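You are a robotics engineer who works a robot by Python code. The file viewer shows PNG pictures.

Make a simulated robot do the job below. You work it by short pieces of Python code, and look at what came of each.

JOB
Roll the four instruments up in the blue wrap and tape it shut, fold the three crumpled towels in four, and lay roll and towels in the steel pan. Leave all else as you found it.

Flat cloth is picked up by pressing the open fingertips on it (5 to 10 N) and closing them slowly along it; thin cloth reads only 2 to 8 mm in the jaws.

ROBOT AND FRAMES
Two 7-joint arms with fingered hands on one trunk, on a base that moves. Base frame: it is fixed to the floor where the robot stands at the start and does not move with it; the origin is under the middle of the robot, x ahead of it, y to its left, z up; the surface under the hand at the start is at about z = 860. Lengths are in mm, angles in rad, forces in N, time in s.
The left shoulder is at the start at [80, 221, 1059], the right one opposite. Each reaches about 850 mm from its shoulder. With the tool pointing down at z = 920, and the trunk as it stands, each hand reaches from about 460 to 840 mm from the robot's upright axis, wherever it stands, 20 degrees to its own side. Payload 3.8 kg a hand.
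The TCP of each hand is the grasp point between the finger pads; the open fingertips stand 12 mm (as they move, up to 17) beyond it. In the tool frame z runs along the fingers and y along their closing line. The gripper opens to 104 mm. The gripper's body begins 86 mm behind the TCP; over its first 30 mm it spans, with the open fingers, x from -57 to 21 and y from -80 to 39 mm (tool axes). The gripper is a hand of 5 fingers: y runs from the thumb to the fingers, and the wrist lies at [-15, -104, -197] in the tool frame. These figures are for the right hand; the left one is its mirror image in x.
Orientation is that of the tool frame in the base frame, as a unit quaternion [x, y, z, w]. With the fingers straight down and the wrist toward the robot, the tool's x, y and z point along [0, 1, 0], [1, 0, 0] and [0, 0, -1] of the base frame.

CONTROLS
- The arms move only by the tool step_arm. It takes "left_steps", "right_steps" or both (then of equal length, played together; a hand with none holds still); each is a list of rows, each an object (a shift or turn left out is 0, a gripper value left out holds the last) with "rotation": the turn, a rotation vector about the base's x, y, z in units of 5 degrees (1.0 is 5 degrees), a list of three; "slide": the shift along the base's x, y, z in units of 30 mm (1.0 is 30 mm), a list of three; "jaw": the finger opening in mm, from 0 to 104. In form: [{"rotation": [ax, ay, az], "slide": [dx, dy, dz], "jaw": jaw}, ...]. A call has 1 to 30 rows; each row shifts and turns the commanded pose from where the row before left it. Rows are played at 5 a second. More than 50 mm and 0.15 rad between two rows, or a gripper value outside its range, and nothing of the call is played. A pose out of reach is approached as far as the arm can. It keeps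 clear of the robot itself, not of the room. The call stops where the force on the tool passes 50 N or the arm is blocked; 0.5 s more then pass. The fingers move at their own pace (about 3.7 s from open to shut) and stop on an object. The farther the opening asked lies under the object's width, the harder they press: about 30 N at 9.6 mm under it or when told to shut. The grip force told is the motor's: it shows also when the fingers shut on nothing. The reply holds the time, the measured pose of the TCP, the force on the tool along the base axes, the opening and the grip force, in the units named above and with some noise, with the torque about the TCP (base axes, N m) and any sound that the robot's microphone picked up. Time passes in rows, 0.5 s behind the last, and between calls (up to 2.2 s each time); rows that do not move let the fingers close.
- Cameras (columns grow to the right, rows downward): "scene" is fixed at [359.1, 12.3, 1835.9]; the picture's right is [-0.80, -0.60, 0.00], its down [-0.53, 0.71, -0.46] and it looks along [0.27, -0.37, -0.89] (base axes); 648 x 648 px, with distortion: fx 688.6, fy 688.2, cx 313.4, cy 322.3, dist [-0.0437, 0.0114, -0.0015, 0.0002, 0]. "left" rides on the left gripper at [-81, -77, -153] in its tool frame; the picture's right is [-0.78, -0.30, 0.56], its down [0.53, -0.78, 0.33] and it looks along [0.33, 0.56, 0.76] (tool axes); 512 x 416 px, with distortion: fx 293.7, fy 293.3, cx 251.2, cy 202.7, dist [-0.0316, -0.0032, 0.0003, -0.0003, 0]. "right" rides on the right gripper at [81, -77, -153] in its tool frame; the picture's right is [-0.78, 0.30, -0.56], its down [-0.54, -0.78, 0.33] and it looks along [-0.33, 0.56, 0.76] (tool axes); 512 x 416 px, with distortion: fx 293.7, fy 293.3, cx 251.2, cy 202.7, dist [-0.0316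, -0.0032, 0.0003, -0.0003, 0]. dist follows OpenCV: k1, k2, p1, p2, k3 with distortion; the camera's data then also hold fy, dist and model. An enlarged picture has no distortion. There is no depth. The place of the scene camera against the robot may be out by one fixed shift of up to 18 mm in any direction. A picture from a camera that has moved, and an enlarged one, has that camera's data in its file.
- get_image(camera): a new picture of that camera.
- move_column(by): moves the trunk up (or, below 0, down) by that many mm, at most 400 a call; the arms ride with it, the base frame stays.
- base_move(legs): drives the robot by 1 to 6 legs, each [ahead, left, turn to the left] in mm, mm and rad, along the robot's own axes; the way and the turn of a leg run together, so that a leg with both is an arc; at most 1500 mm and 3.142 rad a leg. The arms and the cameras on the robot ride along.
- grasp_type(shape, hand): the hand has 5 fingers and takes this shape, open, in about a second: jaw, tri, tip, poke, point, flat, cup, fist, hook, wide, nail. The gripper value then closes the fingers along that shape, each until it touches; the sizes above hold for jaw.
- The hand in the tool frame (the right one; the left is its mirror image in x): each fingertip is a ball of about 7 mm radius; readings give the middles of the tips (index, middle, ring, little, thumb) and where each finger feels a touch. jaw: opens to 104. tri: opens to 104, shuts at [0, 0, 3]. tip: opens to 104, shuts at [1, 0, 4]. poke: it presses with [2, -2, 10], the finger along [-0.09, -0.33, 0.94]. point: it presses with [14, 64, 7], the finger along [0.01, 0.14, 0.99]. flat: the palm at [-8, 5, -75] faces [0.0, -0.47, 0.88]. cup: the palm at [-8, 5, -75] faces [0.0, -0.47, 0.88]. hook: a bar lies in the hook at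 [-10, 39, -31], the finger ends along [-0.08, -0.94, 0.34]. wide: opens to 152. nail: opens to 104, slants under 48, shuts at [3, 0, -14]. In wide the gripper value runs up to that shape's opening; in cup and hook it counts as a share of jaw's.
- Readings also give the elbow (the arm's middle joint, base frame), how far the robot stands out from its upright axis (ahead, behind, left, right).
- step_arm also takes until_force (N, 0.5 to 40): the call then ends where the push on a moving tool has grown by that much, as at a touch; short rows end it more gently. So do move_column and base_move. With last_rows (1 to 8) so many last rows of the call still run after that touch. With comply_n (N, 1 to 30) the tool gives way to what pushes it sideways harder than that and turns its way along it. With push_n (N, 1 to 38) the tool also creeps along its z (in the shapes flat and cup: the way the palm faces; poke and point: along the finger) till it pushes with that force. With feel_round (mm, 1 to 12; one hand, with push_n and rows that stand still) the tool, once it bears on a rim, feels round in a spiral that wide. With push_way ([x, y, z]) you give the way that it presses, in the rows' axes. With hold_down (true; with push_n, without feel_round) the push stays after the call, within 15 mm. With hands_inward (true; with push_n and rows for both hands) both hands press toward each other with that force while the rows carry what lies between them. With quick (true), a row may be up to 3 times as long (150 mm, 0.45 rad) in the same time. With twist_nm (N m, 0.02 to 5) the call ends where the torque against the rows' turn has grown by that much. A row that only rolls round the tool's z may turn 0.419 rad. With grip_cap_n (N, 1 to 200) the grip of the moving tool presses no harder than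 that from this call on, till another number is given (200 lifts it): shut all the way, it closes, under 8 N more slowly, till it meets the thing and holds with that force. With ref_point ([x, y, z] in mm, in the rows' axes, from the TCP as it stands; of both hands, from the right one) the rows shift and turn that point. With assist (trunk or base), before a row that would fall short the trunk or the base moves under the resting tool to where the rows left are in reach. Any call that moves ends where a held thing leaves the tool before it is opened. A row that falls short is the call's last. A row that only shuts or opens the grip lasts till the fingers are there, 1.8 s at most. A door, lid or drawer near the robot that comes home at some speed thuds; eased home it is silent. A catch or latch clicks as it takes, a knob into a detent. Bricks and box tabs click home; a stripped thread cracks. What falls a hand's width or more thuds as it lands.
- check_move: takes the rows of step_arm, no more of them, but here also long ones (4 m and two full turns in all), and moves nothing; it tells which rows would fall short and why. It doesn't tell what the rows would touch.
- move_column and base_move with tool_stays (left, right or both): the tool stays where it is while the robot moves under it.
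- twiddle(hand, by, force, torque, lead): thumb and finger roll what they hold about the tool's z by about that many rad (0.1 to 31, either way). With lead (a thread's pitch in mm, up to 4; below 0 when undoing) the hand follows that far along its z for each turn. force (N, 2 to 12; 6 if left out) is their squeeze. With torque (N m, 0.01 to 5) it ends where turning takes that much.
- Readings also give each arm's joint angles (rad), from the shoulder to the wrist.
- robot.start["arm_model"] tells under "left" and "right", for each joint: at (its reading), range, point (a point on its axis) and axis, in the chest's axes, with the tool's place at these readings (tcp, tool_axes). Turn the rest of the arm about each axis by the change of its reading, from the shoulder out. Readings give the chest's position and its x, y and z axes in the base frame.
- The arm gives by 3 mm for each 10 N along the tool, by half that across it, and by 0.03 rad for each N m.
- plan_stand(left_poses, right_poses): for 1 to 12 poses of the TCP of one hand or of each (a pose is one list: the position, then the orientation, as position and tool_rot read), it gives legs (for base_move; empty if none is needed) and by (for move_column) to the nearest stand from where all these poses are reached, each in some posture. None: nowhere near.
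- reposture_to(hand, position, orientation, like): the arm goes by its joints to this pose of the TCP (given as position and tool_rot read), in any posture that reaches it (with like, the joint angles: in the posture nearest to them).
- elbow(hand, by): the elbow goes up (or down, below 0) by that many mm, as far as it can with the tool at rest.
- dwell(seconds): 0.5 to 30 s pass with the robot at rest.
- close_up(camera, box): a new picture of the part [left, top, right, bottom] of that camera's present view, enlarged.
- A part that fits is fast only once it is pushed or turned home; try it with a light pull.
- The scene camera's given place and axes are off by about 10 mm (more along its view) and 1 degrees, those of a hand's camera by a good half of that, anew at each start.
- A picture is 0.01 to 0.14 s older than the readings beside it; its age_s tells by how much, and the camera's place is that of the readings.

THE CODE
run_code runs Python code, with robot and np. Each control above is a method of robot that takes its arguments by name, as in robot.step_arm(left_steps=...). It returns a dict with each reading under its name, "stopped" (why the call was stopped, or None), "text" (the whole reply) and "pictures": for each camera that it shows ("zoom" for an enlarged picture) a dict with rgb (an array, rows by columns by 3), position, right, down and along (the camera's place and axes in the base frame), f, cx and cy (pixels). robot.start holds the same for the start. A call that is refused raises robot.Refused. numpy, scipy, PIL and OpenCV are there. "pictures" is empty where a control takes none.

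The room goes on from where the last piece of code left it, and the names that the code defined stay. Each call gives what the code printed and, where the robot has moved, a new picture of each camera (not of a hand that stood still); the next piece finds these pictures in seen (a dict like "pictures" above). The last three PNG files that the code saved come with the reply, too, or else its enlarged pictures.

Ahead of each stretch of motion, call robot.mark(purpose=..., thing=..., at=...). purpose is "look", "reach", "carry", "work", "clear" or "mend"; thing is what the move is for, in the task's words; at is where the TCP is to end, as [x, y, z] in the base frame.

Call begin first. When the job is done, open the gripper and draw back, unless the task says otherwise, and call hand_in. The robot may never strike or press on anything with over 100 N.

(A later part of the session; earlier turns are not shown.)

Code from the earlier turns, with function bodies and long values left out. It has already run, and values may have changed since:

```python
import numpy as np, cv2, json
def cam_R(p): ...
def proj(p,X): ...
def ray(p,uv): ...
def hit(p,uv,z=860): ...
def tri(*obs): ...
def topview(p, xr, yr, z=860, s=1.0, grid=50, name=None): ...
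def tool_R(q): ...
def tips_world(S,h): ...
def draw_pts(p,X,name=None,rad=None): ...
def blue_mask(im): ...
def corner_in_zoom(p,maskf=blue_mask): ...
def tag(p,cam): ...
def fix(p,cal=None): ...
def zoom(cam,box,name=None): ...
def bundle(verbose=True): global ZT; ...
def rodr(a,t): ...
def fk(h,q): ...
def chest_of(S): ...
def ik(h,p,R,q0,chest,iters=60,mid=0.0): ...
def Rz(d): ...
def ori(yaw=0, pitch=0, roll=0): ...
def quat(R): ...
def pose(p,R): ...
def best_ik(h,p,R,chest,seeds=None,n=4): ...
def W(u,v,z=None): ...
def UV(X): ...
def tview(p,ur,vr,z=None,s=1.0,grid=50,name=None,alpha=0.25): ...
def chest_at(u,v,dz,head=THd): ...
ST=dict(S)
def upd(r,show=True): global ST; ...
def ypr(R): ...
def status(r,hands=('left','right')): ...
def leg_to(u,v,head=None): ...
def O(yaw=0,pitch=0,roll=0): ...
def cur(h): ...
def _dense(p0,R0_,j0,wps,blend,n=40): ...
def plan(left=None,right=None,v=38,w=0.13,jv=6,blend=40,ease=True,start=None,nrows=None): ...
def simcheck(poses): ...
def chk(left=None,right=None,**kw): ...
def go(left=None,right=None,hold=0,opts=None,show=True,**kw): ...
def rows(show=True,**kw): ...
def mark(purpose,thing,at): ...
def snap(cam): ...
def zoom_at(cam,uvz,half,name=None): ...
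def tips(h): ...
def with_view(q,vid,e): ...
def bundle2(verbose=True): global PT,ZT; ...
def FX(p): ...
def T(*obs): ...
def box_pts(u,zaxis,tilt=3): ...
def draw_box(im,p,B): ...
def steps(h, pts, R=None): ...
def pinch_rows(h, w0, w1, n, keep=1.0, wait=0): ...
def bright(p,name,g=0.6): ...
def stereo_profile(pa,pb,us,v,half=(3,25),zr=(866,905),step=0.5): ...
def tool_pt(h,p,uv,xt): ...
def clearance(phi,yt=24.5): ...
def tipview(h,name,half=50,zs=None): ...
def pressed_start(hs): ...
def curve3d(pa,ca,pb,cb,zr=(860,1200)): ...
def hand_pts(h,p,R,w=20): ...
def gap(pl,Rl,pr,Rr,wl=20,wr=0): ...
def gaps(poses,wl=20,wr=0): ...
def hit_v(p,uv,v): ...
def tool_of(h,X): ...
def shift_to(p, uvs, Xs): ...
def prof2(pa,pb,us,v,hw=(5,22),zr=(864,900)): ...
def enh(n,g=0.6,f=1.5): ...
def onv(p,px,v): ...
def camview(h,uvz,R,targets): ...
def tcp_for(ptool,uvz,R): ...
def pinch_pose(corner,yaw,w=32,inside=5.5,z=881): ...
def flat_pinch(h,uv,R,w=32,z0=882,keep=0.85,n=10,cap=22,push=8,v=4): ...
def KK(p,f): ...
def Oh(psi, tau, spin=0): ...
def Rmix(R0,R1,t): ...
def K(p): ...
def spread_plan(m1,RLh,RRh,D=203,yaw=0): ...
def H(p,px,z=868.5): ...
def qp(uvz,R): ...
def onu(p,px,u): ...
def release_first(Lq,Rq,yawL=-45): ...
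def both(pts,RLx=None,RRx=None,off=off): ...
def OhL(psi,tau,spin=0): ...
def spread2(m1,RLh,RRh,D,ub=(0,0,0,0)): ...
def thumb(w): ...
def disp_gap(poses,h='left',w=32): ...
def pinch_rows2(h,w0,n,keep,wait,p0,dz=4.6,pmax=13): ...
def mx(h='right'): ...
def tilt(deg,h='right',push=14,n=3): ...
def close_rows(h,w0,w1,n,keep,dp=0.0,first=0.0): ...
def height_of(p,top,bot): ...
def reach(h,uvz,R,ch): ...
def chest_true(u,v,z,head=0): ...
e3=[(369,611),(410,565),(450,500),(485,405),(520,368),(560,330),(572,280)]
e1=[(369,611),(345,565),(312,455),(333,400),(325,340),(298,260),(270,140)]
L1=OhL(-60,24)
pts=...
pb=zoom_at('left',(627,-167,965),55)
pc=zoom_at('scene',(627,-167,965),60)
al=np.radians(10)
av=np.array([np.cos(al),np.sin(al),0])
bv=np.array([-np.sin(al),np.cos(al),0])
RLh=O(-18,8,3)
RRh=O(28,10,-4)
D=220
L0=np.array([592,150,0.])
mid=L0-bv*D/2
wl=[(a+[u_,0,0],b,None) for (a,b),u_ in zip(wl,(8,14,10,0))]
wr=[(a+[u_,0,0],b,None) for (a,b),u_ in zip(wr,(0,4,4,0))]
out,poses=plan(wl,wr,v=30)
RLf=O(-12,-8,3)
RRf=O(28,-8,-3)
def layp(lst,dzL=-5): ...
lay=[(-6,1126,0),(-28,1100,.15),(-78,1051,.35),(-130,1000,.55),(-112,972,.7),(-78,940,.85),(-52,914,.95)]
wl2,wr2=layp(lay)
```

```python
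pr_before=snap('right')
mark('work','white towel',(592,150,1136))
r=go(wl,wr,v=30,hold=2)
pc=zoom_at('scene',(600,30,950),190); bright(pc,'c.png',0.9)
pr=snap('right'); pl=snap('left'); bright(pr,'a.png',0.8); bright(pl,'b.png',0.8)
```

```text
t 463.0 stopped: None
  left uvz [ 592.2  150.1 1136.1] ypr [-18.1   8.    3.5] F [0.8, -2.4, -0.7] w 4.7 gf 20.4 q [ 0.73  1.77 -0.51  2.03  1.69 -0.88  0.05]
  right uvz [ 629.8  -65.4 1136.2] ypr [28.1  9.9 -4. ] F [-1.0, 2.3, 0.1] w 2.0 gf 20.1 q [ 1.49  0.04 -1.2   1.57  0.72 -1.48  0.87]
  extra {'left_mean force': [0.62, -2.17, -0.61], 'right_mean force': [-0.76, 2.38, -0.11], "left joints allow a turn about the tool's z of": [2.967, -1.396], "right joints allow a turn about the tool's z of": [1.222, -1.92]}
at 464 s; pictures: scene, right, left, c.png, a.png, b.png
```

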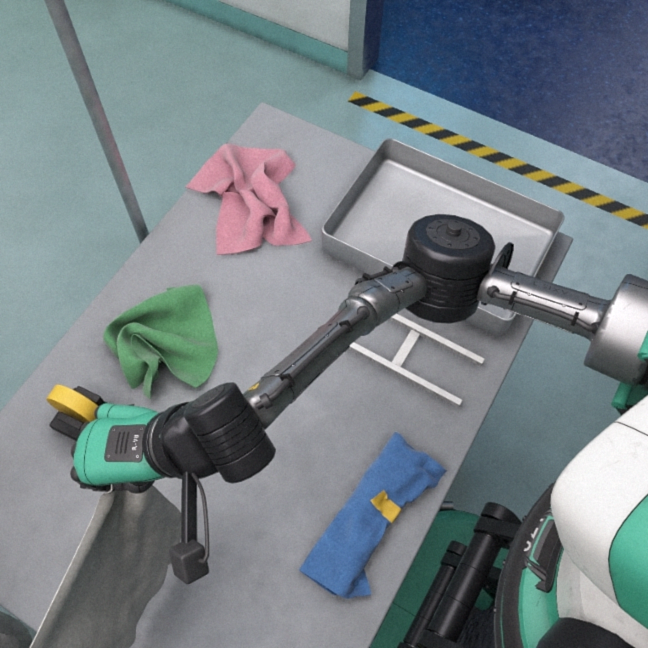

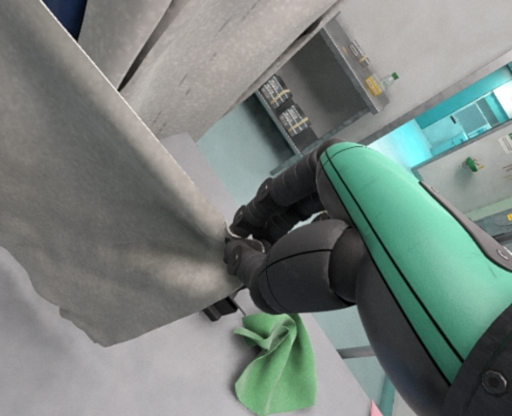

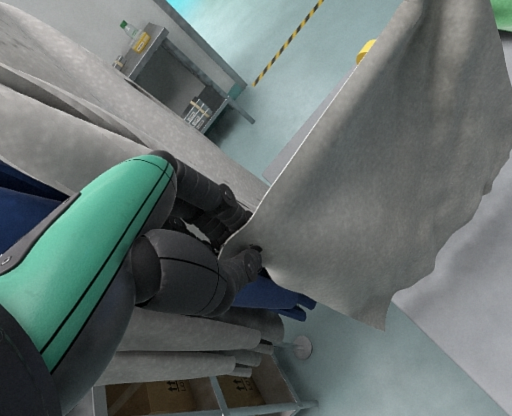

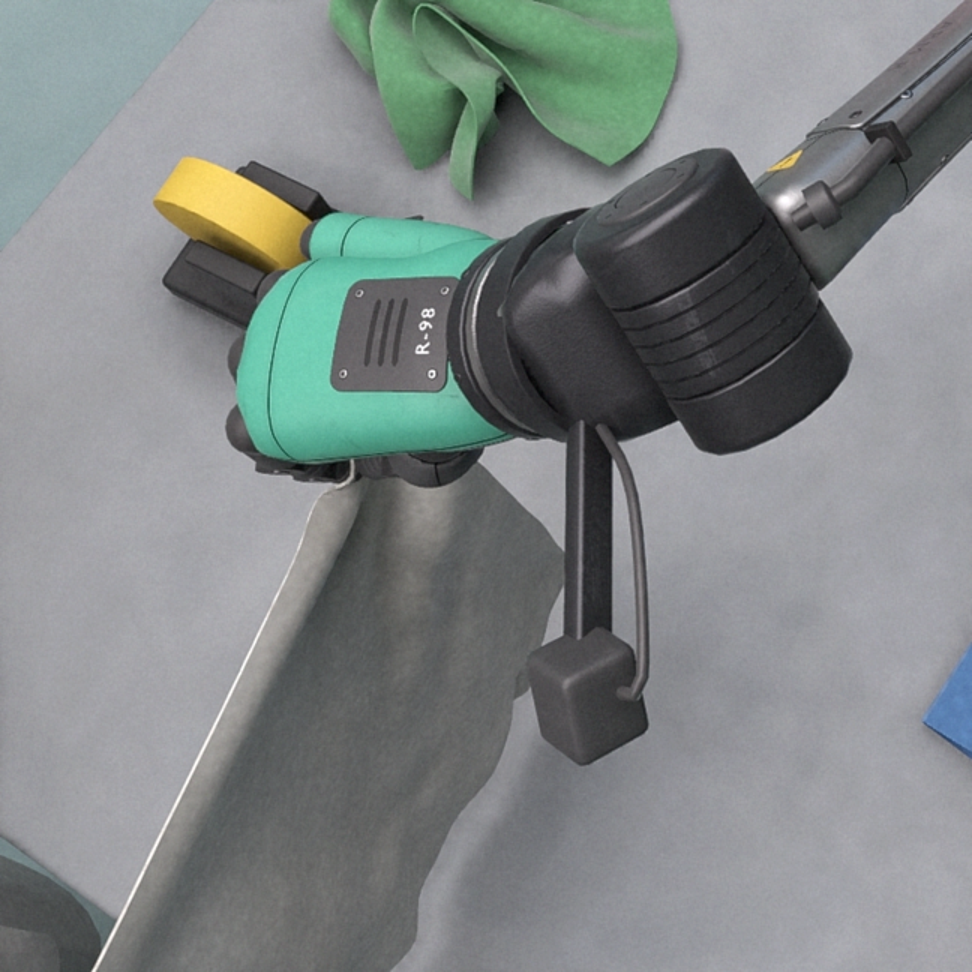

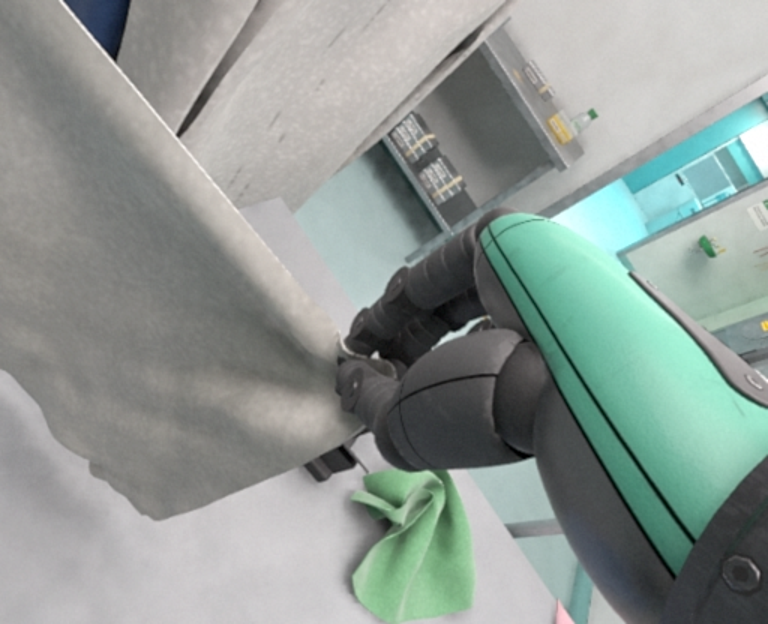

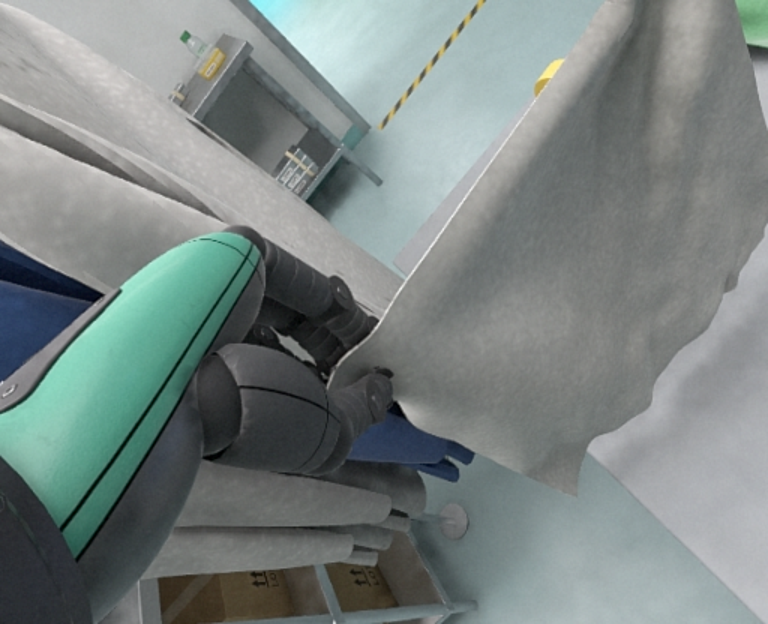

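```python
print('table edge (left cam)',[H(pl,K(p),866.5).tolist() for p in [(592,453),(680,532),(765,610)]],'scene',[H(pc,K(p),866.5).tolist() for p in [(0,835),(112,915)]])
print('right bottom corner',T((pr,K((156,520))),(pc,K((565,562)))))
print('left bottom corner',[(z,H(pl,K((578,495)),z).tolist()) for z in (870,880,890,900)])
print('coat stand foot',H(pl,K((455,520)),0),'shelf foot',H(pl,K((475,607)),0))
print(UV(fix(pl)['position']))
print(T((pl,K((470,460))),(pl,K((470,460)))) if False else [(z,H(pl,K((440,480)),z).tolist()) for z in (300,500,700)])
```

```text
table edge (left cam) [[600.4, 131.3], [521.2, 127.0], [461.7, 124.3]] scene [[773.7, 131.3], [710.0, 130.0]]
right bottom corner (array([622.3, -90.6, 880.3]), array([5.6, 5.6]))
left bottom corner [(870, [583.7, 163.7]), (880, [581.0, 162.0]), (890, [578.2, 160.2]), (900, [575.4, 158.4])]
coat stand foot [1003.2  649.3] shelf foot [796.4 737. ]
[ 471.92933945   91.98765995 1274.07229198]
[(300, [972.9, 495.0]), (500, [870.1, 412.3]), (700, [767.2, 329.5])]
at 464 s; pictures: none, as the robot has not moved
```

```python
D=216; L0=np.array([592.7,147,0.])
lay=[(-12,1127,0),(-38,1100,.15),(-90,1051,.35),(-141,1001,.55),(-123,973,.7),(-89,941,.85),(-66,916,.95)]
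wl2,wr2=layp(lay,dzL=-4)
mark('work','white towel',(555,140,885))
r=go(wl2,wr2,v=22,blend=25)
pa=zoom_at('right',(590,-65,875),95); bright(pa,'a.png',0.75)
pb=zoom_at('left',(545,130,875),95); bright(pb,'b.png',0.75)
pc=zoom_at('scene',(550,30,880),170); bright(pc,'c.png',0.9)
```

```text
t 467.1 stopped: None
  left uvz [527.3 135.3 911.5] ypr [-12.3  -7.2   2.4] F [0.3, -1.6, -0.1] w 4.7 gf 20.7 q [ 0.55  1.66 -0.88  2.12  1.15 -0.72  0.45]
  right uvz [565.1 -78.7 915.3] ypr [27.6 -7.  -2.9] F [-0.4, 2.3, 0.1] w 2.0 gf 20.1 q [ 1.18  0.07 -1.44  1.55  0.67 -1.38  0.96]
  extra {"left joints allow a turn about the tool's z of": [3.316, -2.443], "right joints allow a turn about the tool's z of": [1.222, -1.92]}
at 467 s; pictures: scene, right, left, a.png, b.png, c.png
```

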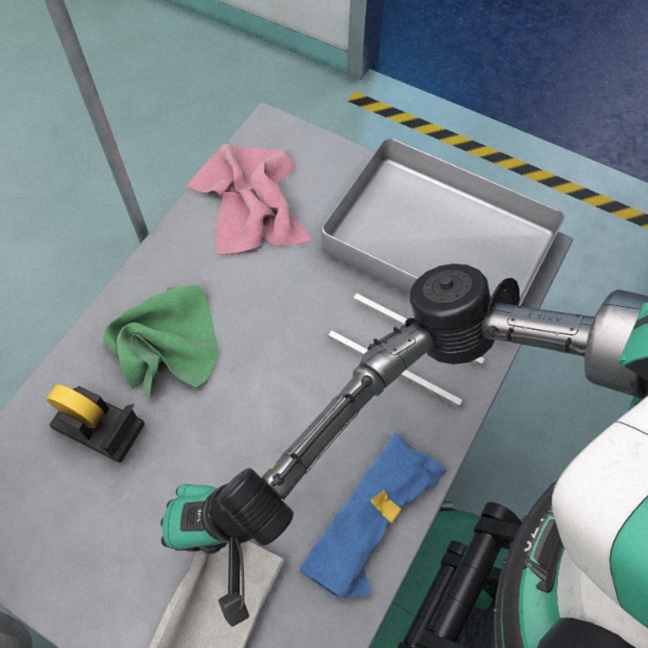

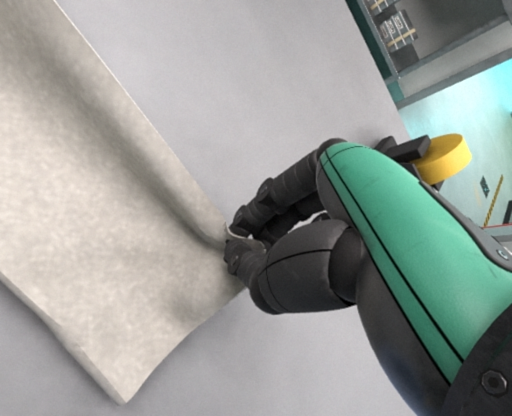

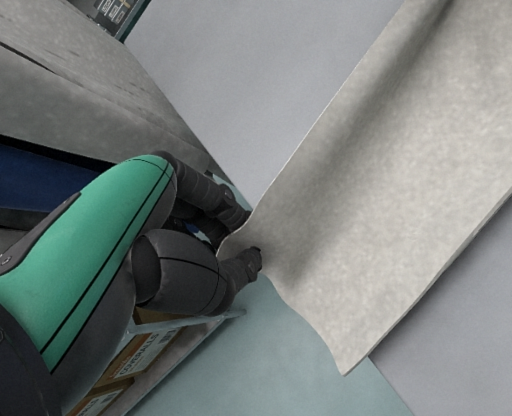

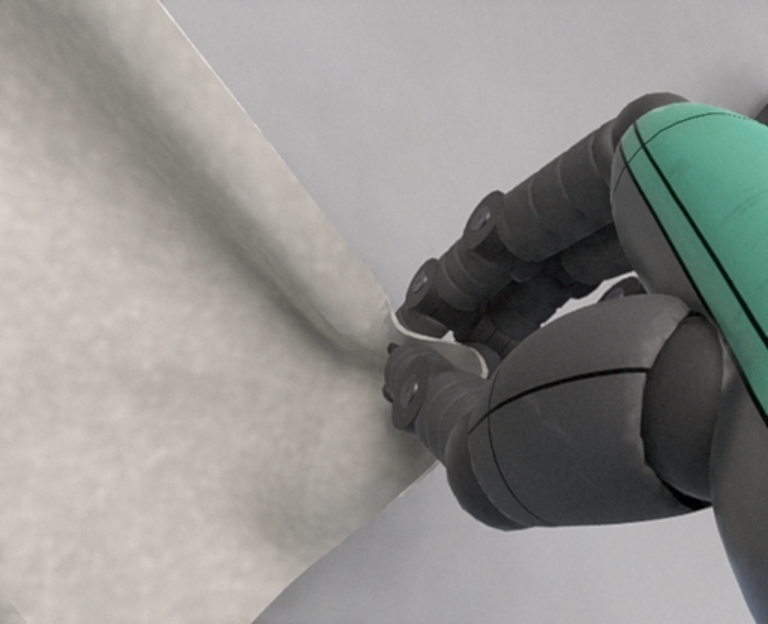

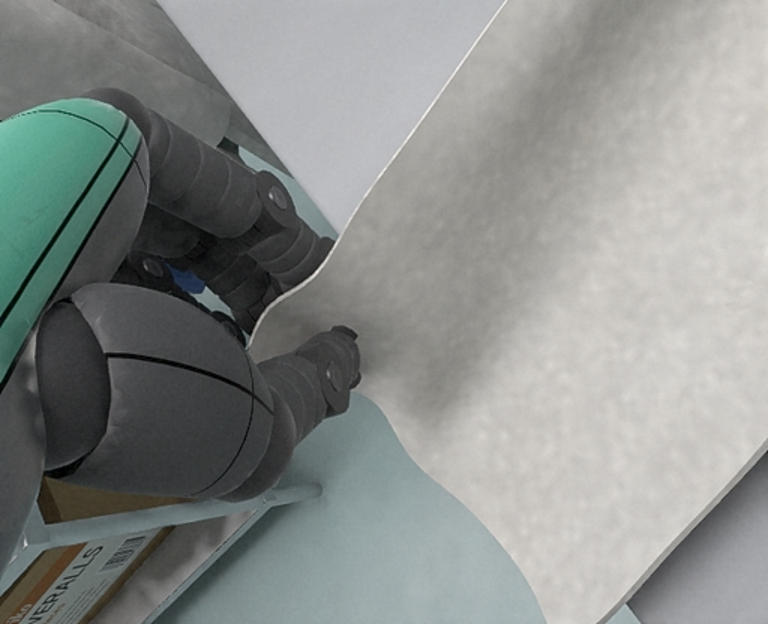

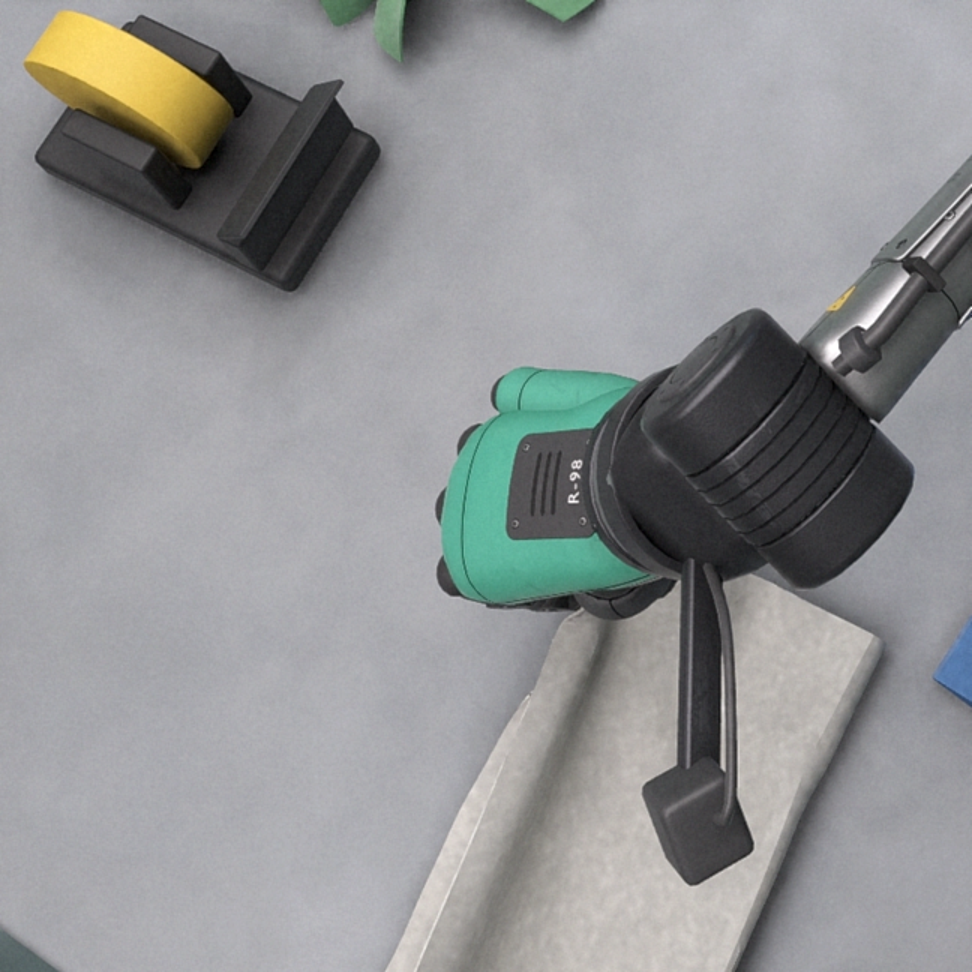

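```python
def sb(uv): d=np.array([uv[0],uv[1],0])-L0; return (round(float(d@av),1),round(float(d@bv),1))
pl=snap('left'); pr=snap('right')
for p in [(390,965),(430,880),(470,790),(505,735),(528,697)]: x=H(pc,K(p),868.5); print('B far edge',x,sb(x))
for p in [(883,645),(800,835),(745,965)]: x=H(pc,K(p),872); print('fold',x,sb(x))
for p in [(344,376),(372,350),(512,192)]: x=H(pl,p,872); print('fold L',x,sb(x))
for p in [(123,405),(0,283)]: x=H(pr,p,872); print('fold R',x,sb(x))
print('table edge',H(pl,(370,358),866.5),H(pl,(410,410),866.5),H(pb,K((335,235)),866.5))
print(sb(tips('left')[4]),sb(tips('right')[4]),tips('left'),tips('right'))
```

```text
B far edge [568.9  66.8] (-37.4, -74.8)
B far edge [573.6  37. ] (-37.9, -105.0)
B far edge [579.4   5. ] (-37.8, -137.5)
B far edge [579.7 -17.2] (-41.3, -159.4)
B far edge [580.3 -32.5] (-43.4, -174.6)
fold [ 475.8 -116.9] (-160.9, -239.6)
fold [466.3 -45.3] (-157.9, -167.4)
fold [459.6   0.7] (-156.5, -121.0)
fold L [444.8 146. ] (-145.8, 24.7)
fold L [447.  121.1] (-148.0, -0.2)
fold L [465.2   4.4] (-150.3, -118.3)
fold R [ 474.3 -118.8] (-162.8, -241.2)
fold R [460.1 -24. ] (-160.3, -145.4)
table edge [444.1 127. ] [411.8 126.9] [581.5 130.7]
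(-66.1, -0.1) (-66.1, -213.3) [[536.4 126.3 905.8]
 [537.8 144.2 907.8]
 [537.8 161.6 912.1]
 [545.  175.4 924.2]
 [527.6 135.4 911.6]] [[ 572.6  -68.7  908.4]
 [ 574.   -84.9  911.9]
 [ 581.1 -101.5  916.4]
 [ 591.  -113.3  929.3]
 [ 564.6  -74.5  915.7]]
at 467 s; pictures: none, as the robot has not moved
```

```python
D=214
lay=[(-105,957,.85),(-154,989,.6),(-136,961,.75),(-102,929,.9),(-80,904,1)]
wl2,wr2=layp(lay,dzL=-3)
mark('mend','white towel',(515,133,901))
r=go(wl2,wr2,v=24,blend=18)
pl=snap('left'); pr=snap('right')
pc=zoom_at('scene',(530,0,880),150); bright(pc,'c.png',0.9)
pa=zoom_at('right',(550,-70,875),115); bright(pa,'a.png',0.75)
pb=zoom_at('left',(520,130,875),115); bright(pb,'b.png',0.75)
```

```text
t 469.7 stopped: None
  left uvz [513.8 132.5 901.6] ypr [-12.1  -8.2   3.1] F [-0.1, -0.6, 0.0] w 4.7 gf 20.1 q [ 0.54  1.68 -0.92  2.15  1.1  -0.72  0.5 ]
  right uvz [552.  -77.7 904.4] ypr [27.9 -8.1 -3.4] F [-0.2, 1.3, 0.4] w 2.0 gf 19.7 q [ 1.18  0.06 -1.47  1.56  0.67 -1.39  0.98]
  extra {"left joints allow a turn about the tool's z of": [3.316, -2.443], "right joints allow a turn about the tool's z of": [1.047, -1.92]}
at 470 s; pictures: scene, right, left, c.png, a.png, b.png
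```

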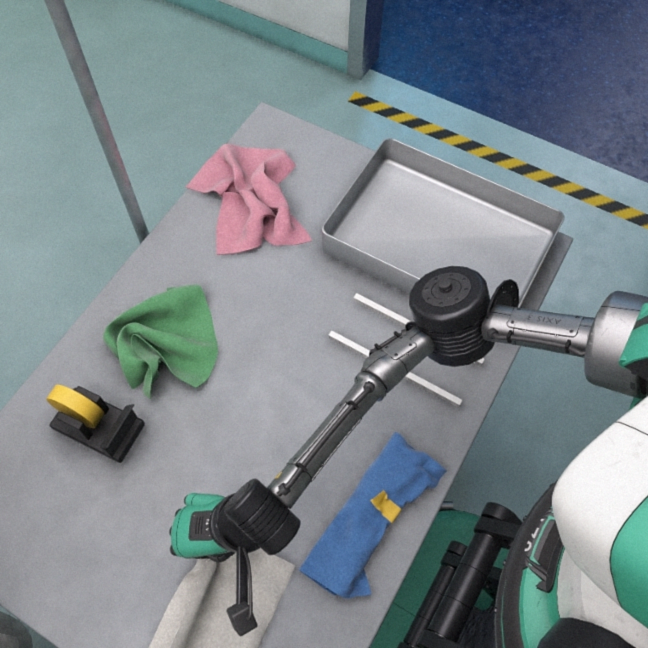

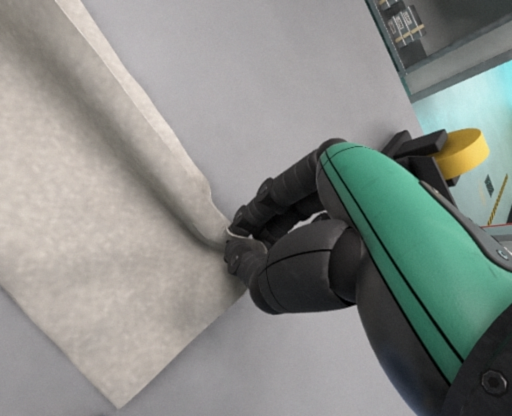

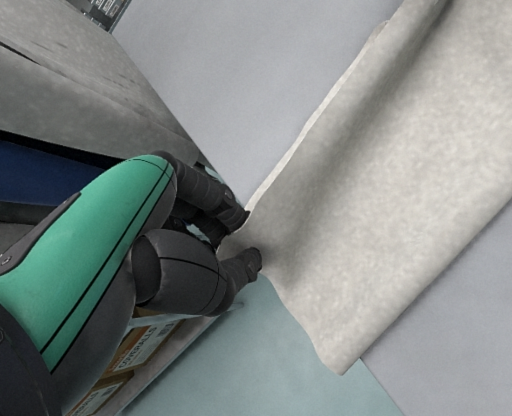

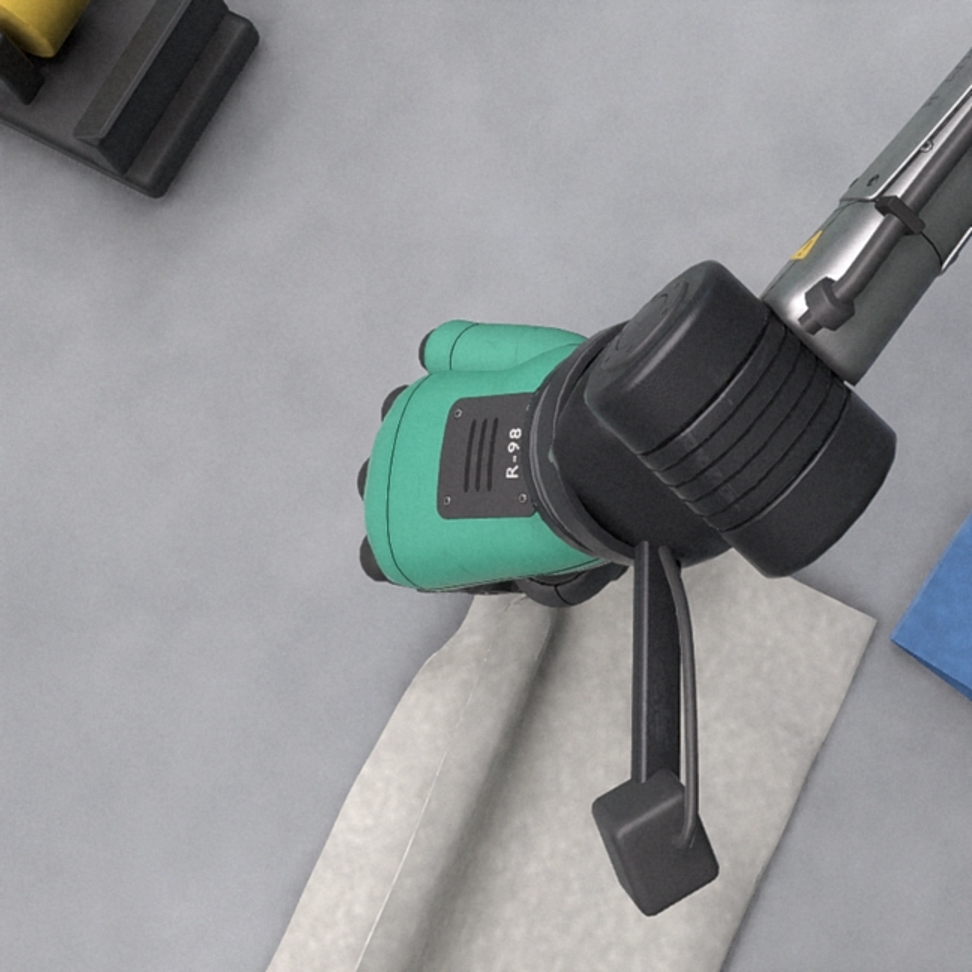

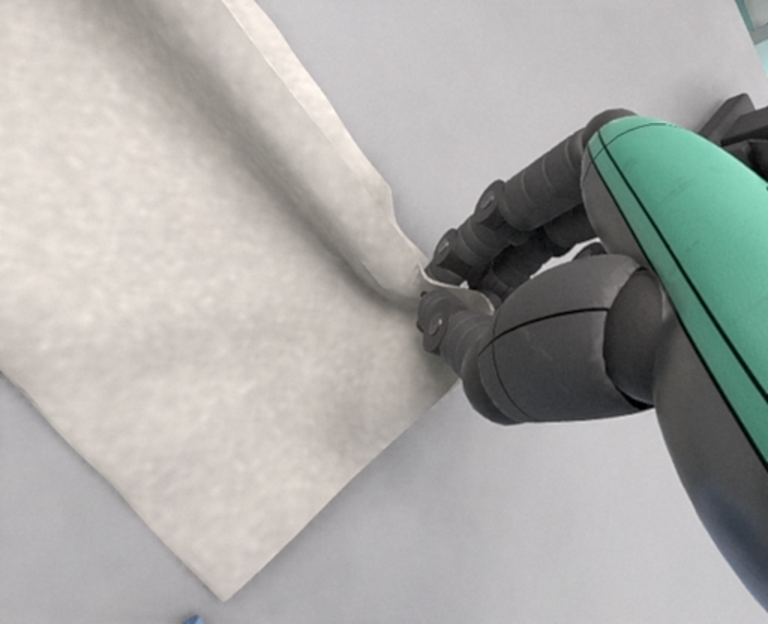

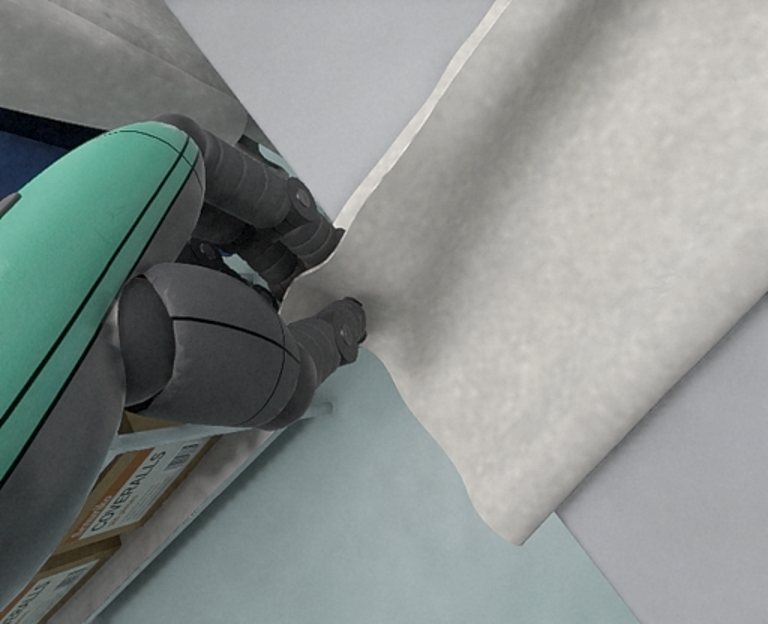

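```python
for p in [(335,224),(400,132),(497,0)]: x=H(pb,K(p),868.5); print('B far edge L',x,sb(x))
for p in [(520,545),(556,512),(765,293)]: x=H(pb,K(p),872); print('fold L',x,sb(x))
for p in [(425,255),(390,190),(330,105),(255,0)]: x=H(pa,K(p),868.5); print('B far edge R',x,sb(x))
for p in [(226,601),(0,372)]: x=H(pa,K(p),872); print('fold R',x,sb(x))
print(sb(tips('left')[4]),sb(tips('right')[4]),tips('left'),tips('right'))
```

```text
B far edge L [564.7 127.6] (-30.9, -14.2)
B far edge L [571.5  80.2] (-32.5, -62.1)
B far edge L [579.1  17.7] (-35.8, -125.0)
fold L [432.4 140.6] (-159.0, 21.5)
fold L [433.7 124.4] (-160.5, 5.4)
fold L [445.4  38. ] (-164.0, -81.8)
B far edge R [578.7 -61.4] (-50.0, -202.8)
B far edge R [579.  -30.3] (-44.3, -172.2)
B far edge R [573.7  10.9] (-42.3, -130.7)
B far edge R [567.2  57.6] (-40.6, -83.6)
fold R [ 458.8 -115.5] (-177.4, -235.3)
fold R [446.2 -23.9] (-174.0, -142.9)
(-79.9, -0.6) (-79.0, -210.0) [[522.8 123.6 895.6]
 [524.2 141.4 897.9]
 [524.3 158.7 902.5]
 [530.2 172.4 915.1]
 [514.1 132.5 901.7]] [[ 559.3  -67.9  897.2]
 [ 560.8  -84.   900.9]
 [ 568.1 -100.5  905.6]
 [ 578.2 -112.   918.6]
 [ 551.4  -73.5  904.8]]
at 470 s; pictures: none, as the robot has not moved
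```

```python
RLe=O(-8,0,3); RRe=O(22,0,-3)
def PL_(s,b,z): return L0+av*s+bv*b+[0,0,z]
# finish and release (thumb anchored), then wipe the flap forward
wlA=[(PL_(-62,0,886),O(-10,-5,3),None)]; wrA=[(PL_(-72,-213,886),O(24,-5,-3),None)]
thL=PL_(-62,0,883); thR_=PL_(-72,-211,882)
wlB=[(tcp_for(thumb(24),thL,RLe),RLe,24),(tcp_for(thumb(24),thL+av*16+[0,0,-1],RLe),RLe,None),(tcp_for(thumb(24),thL+av*27+[0,0,12],RLe),RLe,None)]
wrB=[(tcp_for(thumb(24),thR_,RRe),RRe,24),(tcp_for(thumb(24),thR_+av*16+[0,0,-1],RRe),RRe,None),(tcp_for(thumb(24),thR_+av*25+[0,0,12],RRe),RRe,None)]
LG=O(-65,50,0); RP=O(98,2,0)
Lpre=tcp_for(thumb(40),(530,188,848),LG)
wlC=[((578,185,905),Rmix(RLe,LG,0.35),30),((560,195,885),Rmix(RLe,LG,0.8),38),(Lpre,LG,40)]
wrC=[((545,-40,925),Rmix(RRe,RP,0.4),30),((470,60,918),Rmix(RRe,RP,0.88),32),((441,98,898),RP,32)]
print(Lpre.round(1))
out,poses=plan(wlA+wlB+wlC,wrA+wrB+wrC,v=[12,8,9,12,30,30,24],blend=10); print(gaps(poses,32,32)); chk(wlA+wlB+wlC,wrA+wrB+wrC,v=[12,8,9,12,30,30,24],blend=10)
print(gap(W(543,136,884),LG,W(444,88,878),RP,4,4))
```

```text
[536.3 174.6 870.8]
[25, 24, 22, 19, 18, 15, 13, 11, 10, 10, 16, 52, 91, 132, 150, 138, 126, 111, 93, 77, 61, 46, 41]
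 sim left err 149.3 margin 0.0 q [ 2.19  1.91 -2.57  1.61  2.86 -1.13 -2.  ] elbow [ 101.  271. 1168.]
 sim right err 0.0 margin 0.08 q [ 1.13 -0.33 -1.49  1.11  1.27 -0.92 -0.38] elbow [ 395. -330. 1107.]
 rows 22
left hand would fall short: row 16, 17, 18, 19, 20, 21, 22 (row 16: joint 3, 5 at its end (1 is at the shoulder); short by 4.0 mm and 0.087 rad; another posture of the arm reaches the last pose; with assist the robot looks for a place from which the rows are in reach)
left fingertips at the last pose, as now bent (base frame): [[519.0, 209.0, 877.0], [533.0, 220.0, 875.0], [545.0, 232.0, 875.0], [554.0, 247.0, 883.0], [520.0, 221.0, 871.0]]
right fingertips at the last pose, as now bent (base frame): [[422.0, 146.0, 894.0], [439.0, 144.0, 895.0], [457.0, 145.0, 898.0], [472.0, 150.0, 910.0], [428.0, 136.0, 899.0]]
36.439378323555566
at 470 s; pictures: scene
```

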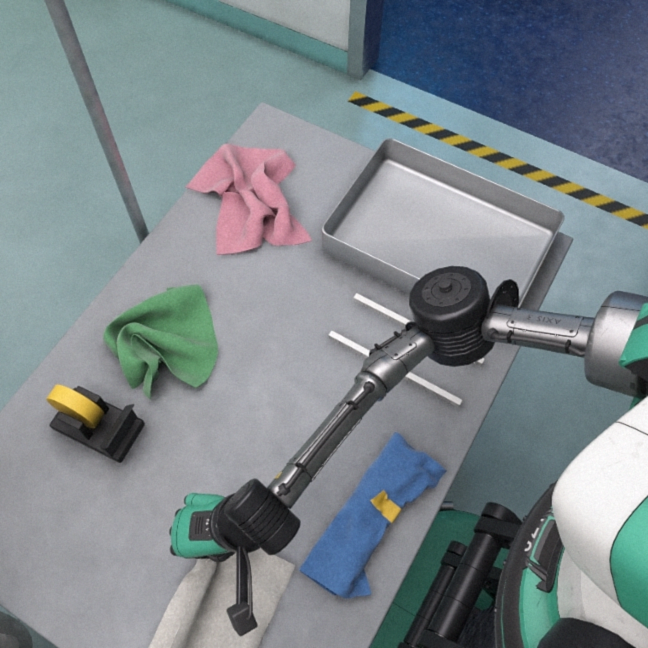

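```python
RLe=O(-16,0,3); RRe=O(30,0,-3)
wlA=[(PL_(-62,0,886),O(-14,-5,3),None)]; wrA=[(PL_(-72,-213,886),O(29,-5,-3),None)]
wlB=[(tcp_for(thumb(24),thL,RLe),RLe,24),(tcp_for(thumb(24),thL+av*16+[0,0,-1],RLe),RLe,None),(tcp_for(thumb(24),thL+av*27+[0,0,12],RLe),RLe,None)]
wrB=[(tcp_for(thumb(24),thR_,RRe),RRe,24),(tcp_for(thumb(24),thR_+av*16+[0,0,-1],RRe),RRe,None),(tcp_for(thumb(24),thR_+av*25+[0,0,12],RRe),RRe,None)]
wrC=[((545,-40,925),Rmix(RRe,RP,0.4),30),((470,60,918),Rmix(RRe,RP,0.88),32),((441,98,898),RP,32)]
vv=[12,8,9,12,30,30,24]
for nm,(Ra,Rb) in {'a':(O(-16,30),O(-30,52)),'b':(O(-20,40),O(-45,52)),'c':(O(-10,45),O(-30,60)),'d':(O(-45,10),O(-65,25))}.items():
    wlC=[((578,185,915),Ra,30),((560,200,890),Rb,38),(Lpre,LG,40)]
    out,poses=plan(wlA+wlB+wlC,wrA+wrB+wrC,v=vv,blend=10); print(nm,min(gaps(poses,32,32)),len(out['left_steps'])); print(robot.check_move(**out)['text'].split('\n')[0])
    q=np.array(ST['left_joint angles']); ch=chest_of(ST); Q=[]
    for p_,R_ in zip(*poses['left']):
        q,e,m,pts=ik('left',p_,R_.as_matrix(),q,ch,iters=25,mid=0.05); Q.append(q[[2,4,5,6]].round(1).tolist())
    print(Q[8::2])
sc,q,pts=best_ik('left',W(*Lpre),LG,chest_of(ST),n=4); print(sc,q.round(2),UV(pts[3]).round())
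```

```text
a 25 24
every row is in reach
[[-0.9, 1.0, -0.6, 0.4], [-0.9, 1.1, -0.6, 0.3], [-1.1, 0.7, -0.1, 0.7], [-2.5, 0.3, 0.1, 0.9], [-2.4, 0.8, 0.5, 0.4], [-2.1, 1.0, 1.0, 0.4], [-1.9, 0.8, 1.2, 0.5], [-1.7, 0.5, 1.4, 0.7], [-1.6, 0.3, 1.5, 0.8]]
b 25 23
every row is in reach
[[-0.9, 1.0, -0.6, 0.4], [-0.9, 1.1, -0.5, 0.4], [-1.2, 0.7, -0.1, 0.7], [-2.4, 0.7, 0.2, 0.5], [-2.2, 0.9, 0.6, 0.4], [-2.0, 0.8, 1.0, 0.6], [-1.8, 0.6, 1.3, 0.7], [-1.7, 0.4, 1.5, 0.8]]
c 25 26
left hand would fall short: row 17, 18, 19, 20, 21, 22, 23, 24, 25, 26 (row 17: joint 7 at its end (1 is at the shoulder); short by 5.0 mm and 0.07 rad; another posture of the arm reaches the last pose; with assist the robot looks for a place from which the rows are in reach)
[[-0.9, 1.0, -0.6, 0.4], [-0.9, 1.1, -0.5, 0.4], [-1.2, 0.3, -0.2, 1.2], [-2.0, -1.3, -0.3, 2.6], [-1.9, -1.6, -0.7, 3.0], [-0.2, -1.5, -1.1, 3.0], [-0.0, -1.7, -1.4, 3.0], [-0.2, -1.8, -1.5, 3.0], [-0.3, -1.9, -1.5, 3.0], [-0.3, -2.0, -1.6, 3.0]]
d 25 22
every row is in reach
[[-0.9, 1.0, -0.6, 0.4], [-0.9, 1.2, -0.6, 0.2], [-0.9, 2.0, -0.5, -0.7], [-0.9, 2.4, -0.7, -1.3], [-0.8, 2.6, -0.9, -1.7], [-0.6, 2.6, -1.2, -1.8], [-0.2, 2.5, -1.4, -1.9], [0.1, 2.3, -1.6, -1.9]]
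0.49918804458794175 [ 0.43  1.16 -0.91  0.91 -0.04  1.51  0.94] [ 225.  249. 1111.]
at 470 s; pictures: scene
```

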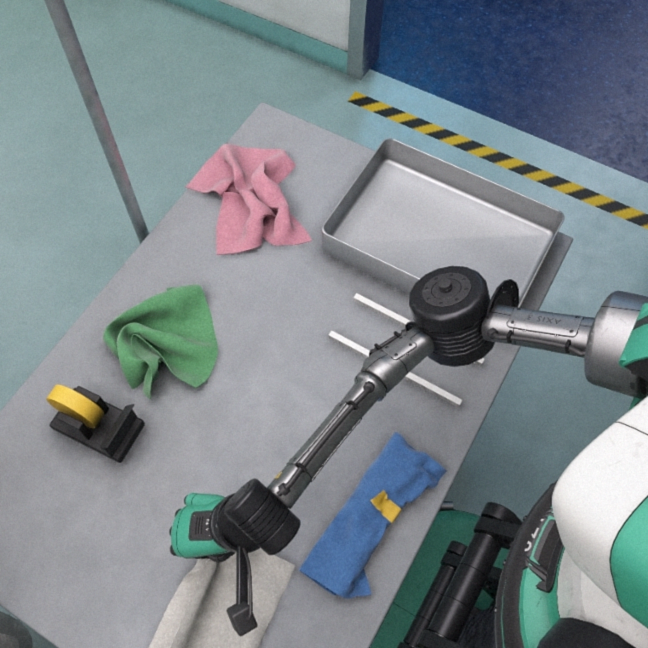

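```python
wlC=[((572,178,908),O(-45,10),30),((552,200,885),O(-65,27),38),(Lpre,LG,40)]
out,poses=plan(wlA+wlB+wlC,wrA+wrB+wrC,v=vv,blend=10); t_=robot.check_move(**out)['text'].split('\n')[0]; print(t_)
if t_.startswith('every'):
    mark('work','white towel',(532,136,886))
    r=go(wlA+wlB,wrA+wrB,v=vv[:4],blend=10,show=False)
    mark('reach','white towel',(543,136,884))
    r=go(wlC,wrC,v=vv[4:],blend=15)
    pb=zoom_at('left',(535,150,868),70); bright(pb,'b.png',0.75)
    pa=tipview('right','a.png',half=70,zs=872)
    pc=zoom_at('scene',(520,0,880),150); bright(pc,'c.png',0.9)
    print(tips('left'),tips('right'))
```

```text
every row is in reach
t 475.5 stopped: None
  left uvz [535.7 174.3 870.6] ypr [-65.1  49.9  -0.1] F [1.2, 0.2, -1.4] w 40.2 gf 0.1 q [ 0.25  1.08 -0.54  0.92  2.88 -1.52 -2.1 ]
  right uvz [440.9  98.3 898. ] ypr [98.4  1.8 -0.3] F [0.1, -0.1, 0.1] w 30.0 gf 0.0 q [ 1.16 -0.33 -1.52  1.11  1.3  -0.91 -0.37]
  extra {"left joints allow a turn about the tool's z of": [1.047, -1.571], "right joints allow a turn about the tool's z of": [1.047, -0.175]}
[[538.6 153.3 888.7]
 [554.4 161.1 888.6]
 [567.9 169.4 891.8]
 [577.7 183.8 899.4]
 [528.8 189.3 848.4]] [[432.1 119.3 894.7]
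 [448.5 123.  895.3]
 [465.6 125.3 899.3]
 [479.1 128.5 909.9]
 [445.5  75.5 894.4]]
at 476 s; pictures: scene, right, left, b.png, a.png, c.png
```

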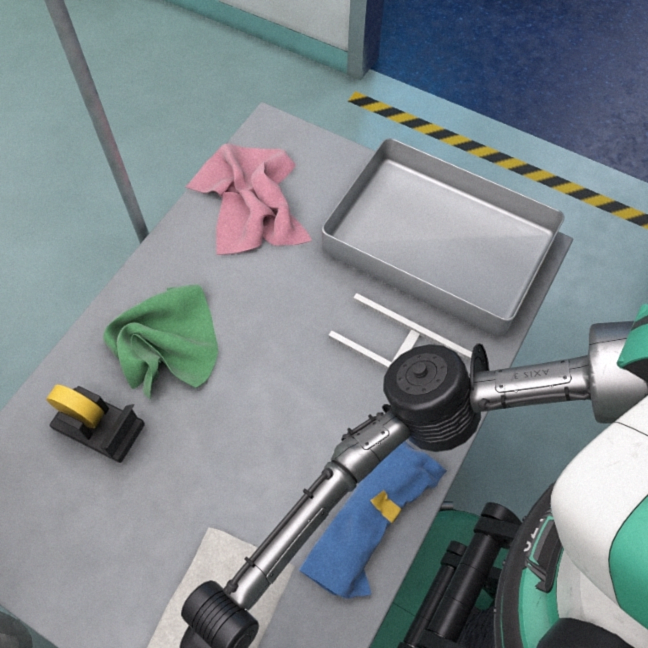

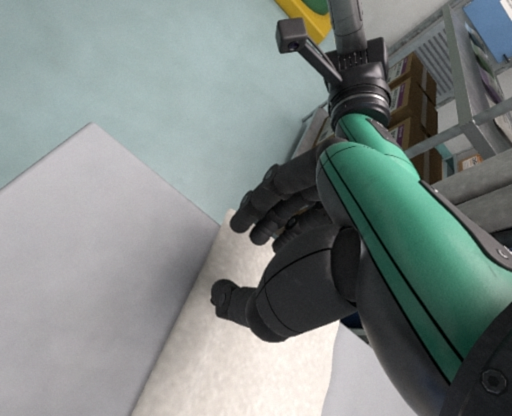

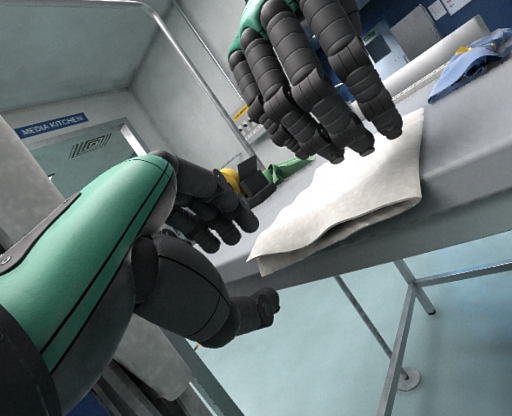

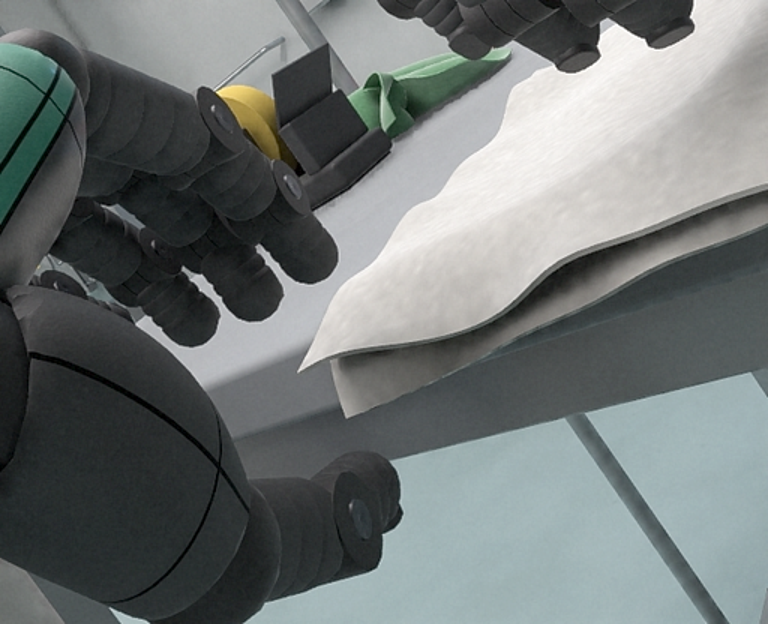

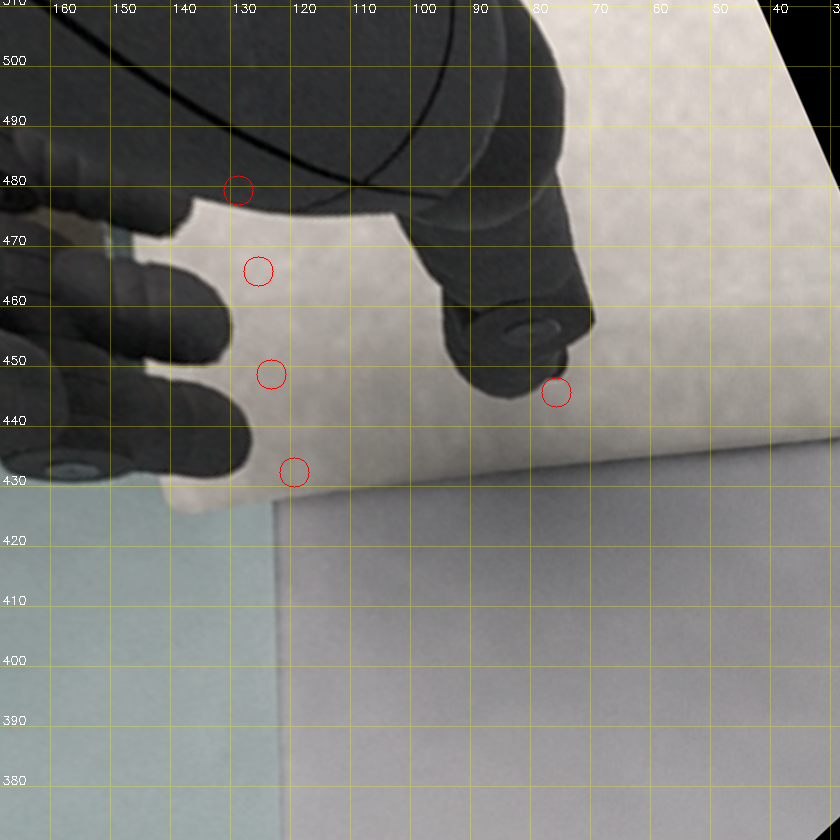

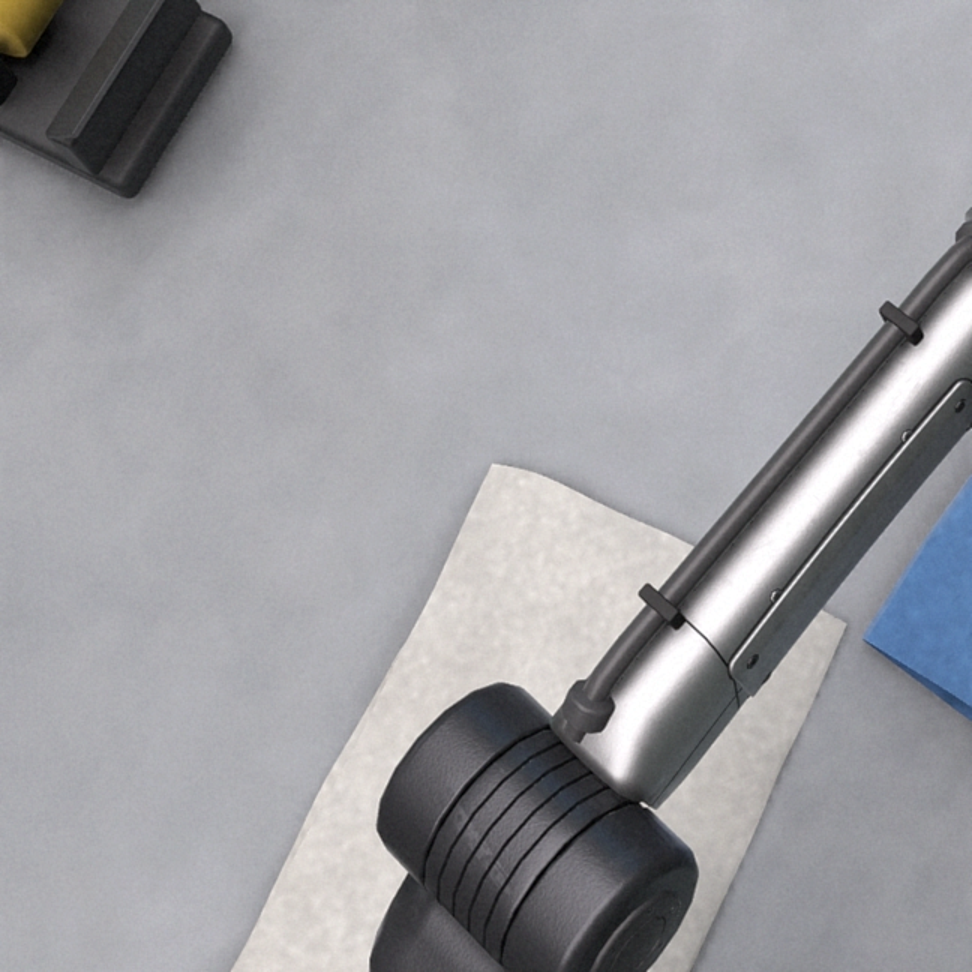

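```python
f_=fix(pb); print(UV(f_['position']))
def at_v(p,px,v):
    f_=fix(p); a=UV(f_['position']); b=UV(f_['position']+ray(f_,px)*100); t=(v-a[1])/(b[1]-a[1]); return (a+t*(b-a)).round(1)
for nm,px in [('Tc',(298,373)),('Bc',(346,419)),('B20',(450,378)),('T20',(420,343)),('Bmid',(600,297)),('Tmid',(560,268)),('table top edge',(205,390)),('table bottom edge',(400,457)),('table bottom edge',(750,373))]:
    print(nm,[at_v(pb,K(px),v).tolist() for v in (131,148,154,160)])
print('thumb',at_v(pb,K((362,490)),189.3),tips('left')[4])
pq=zoom_at('right',(530,140,868),90); bright(pq,'a.png',0.7)
```

```text
[389.68060115 290.57903964 912.66248855]
Tc [[598.4, 131.0, 854.6], [576.2, 148.0, 860.8], [568.3, 154.0, 863.0], [560.5, 160.0, 865.2]]
Bc [[593.1, 131.0, 836.2], [571.4, 148.0, 844.3], [563.7, 154.0, 847.2], [556.1, 160.0, 850.1]]
B20 [[548.6, 131.0, 838.3], [531.7, 148.0, 846.2], [525.7, 154.0, 849.0], [519.7, 160.0, 851.8]]
T20 [[549.9, 131.0, 850.0], [532.9, 148.0, 856.6], [526.8, 154.0, 859.0], [520.8, 160.0, 861.4]]
Bmid [[497.3, 131.0, 845.3], [485.8, 148.0, 852.5], [481.8, 154.0, 855.0], [477.7, 160.0, 857.5]]
Tmid [[501.4, 131.0, 854.7], [489.5, 148.0, 860.9], [485.3, 154.0, 863.1], [481.1, 160.0, 865.2]]
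table top edge [[644.0, 131.0, 861.1], [616.9, 148.0, 866.6], [607.3, 154.0, 868.5], [597.8, 160.0, 870.4]]
table bottom edge [[583.5, 131.0, 820.1], [562.8, 148.0, 830.0], [555.6, 154.0, 833.4], [548.3, 160.0, 836.9]]
table bottom edge [[478.4, 131.0, 819.1], [469.0, 148.0, 829.1], [465.6, 154.0, 832.6], [462.3, 160.0, 836.1]]
thumb [527.8 189.3 849.1] [528.8 189.3 848.4]
at 476 s; pictures: a.png
```

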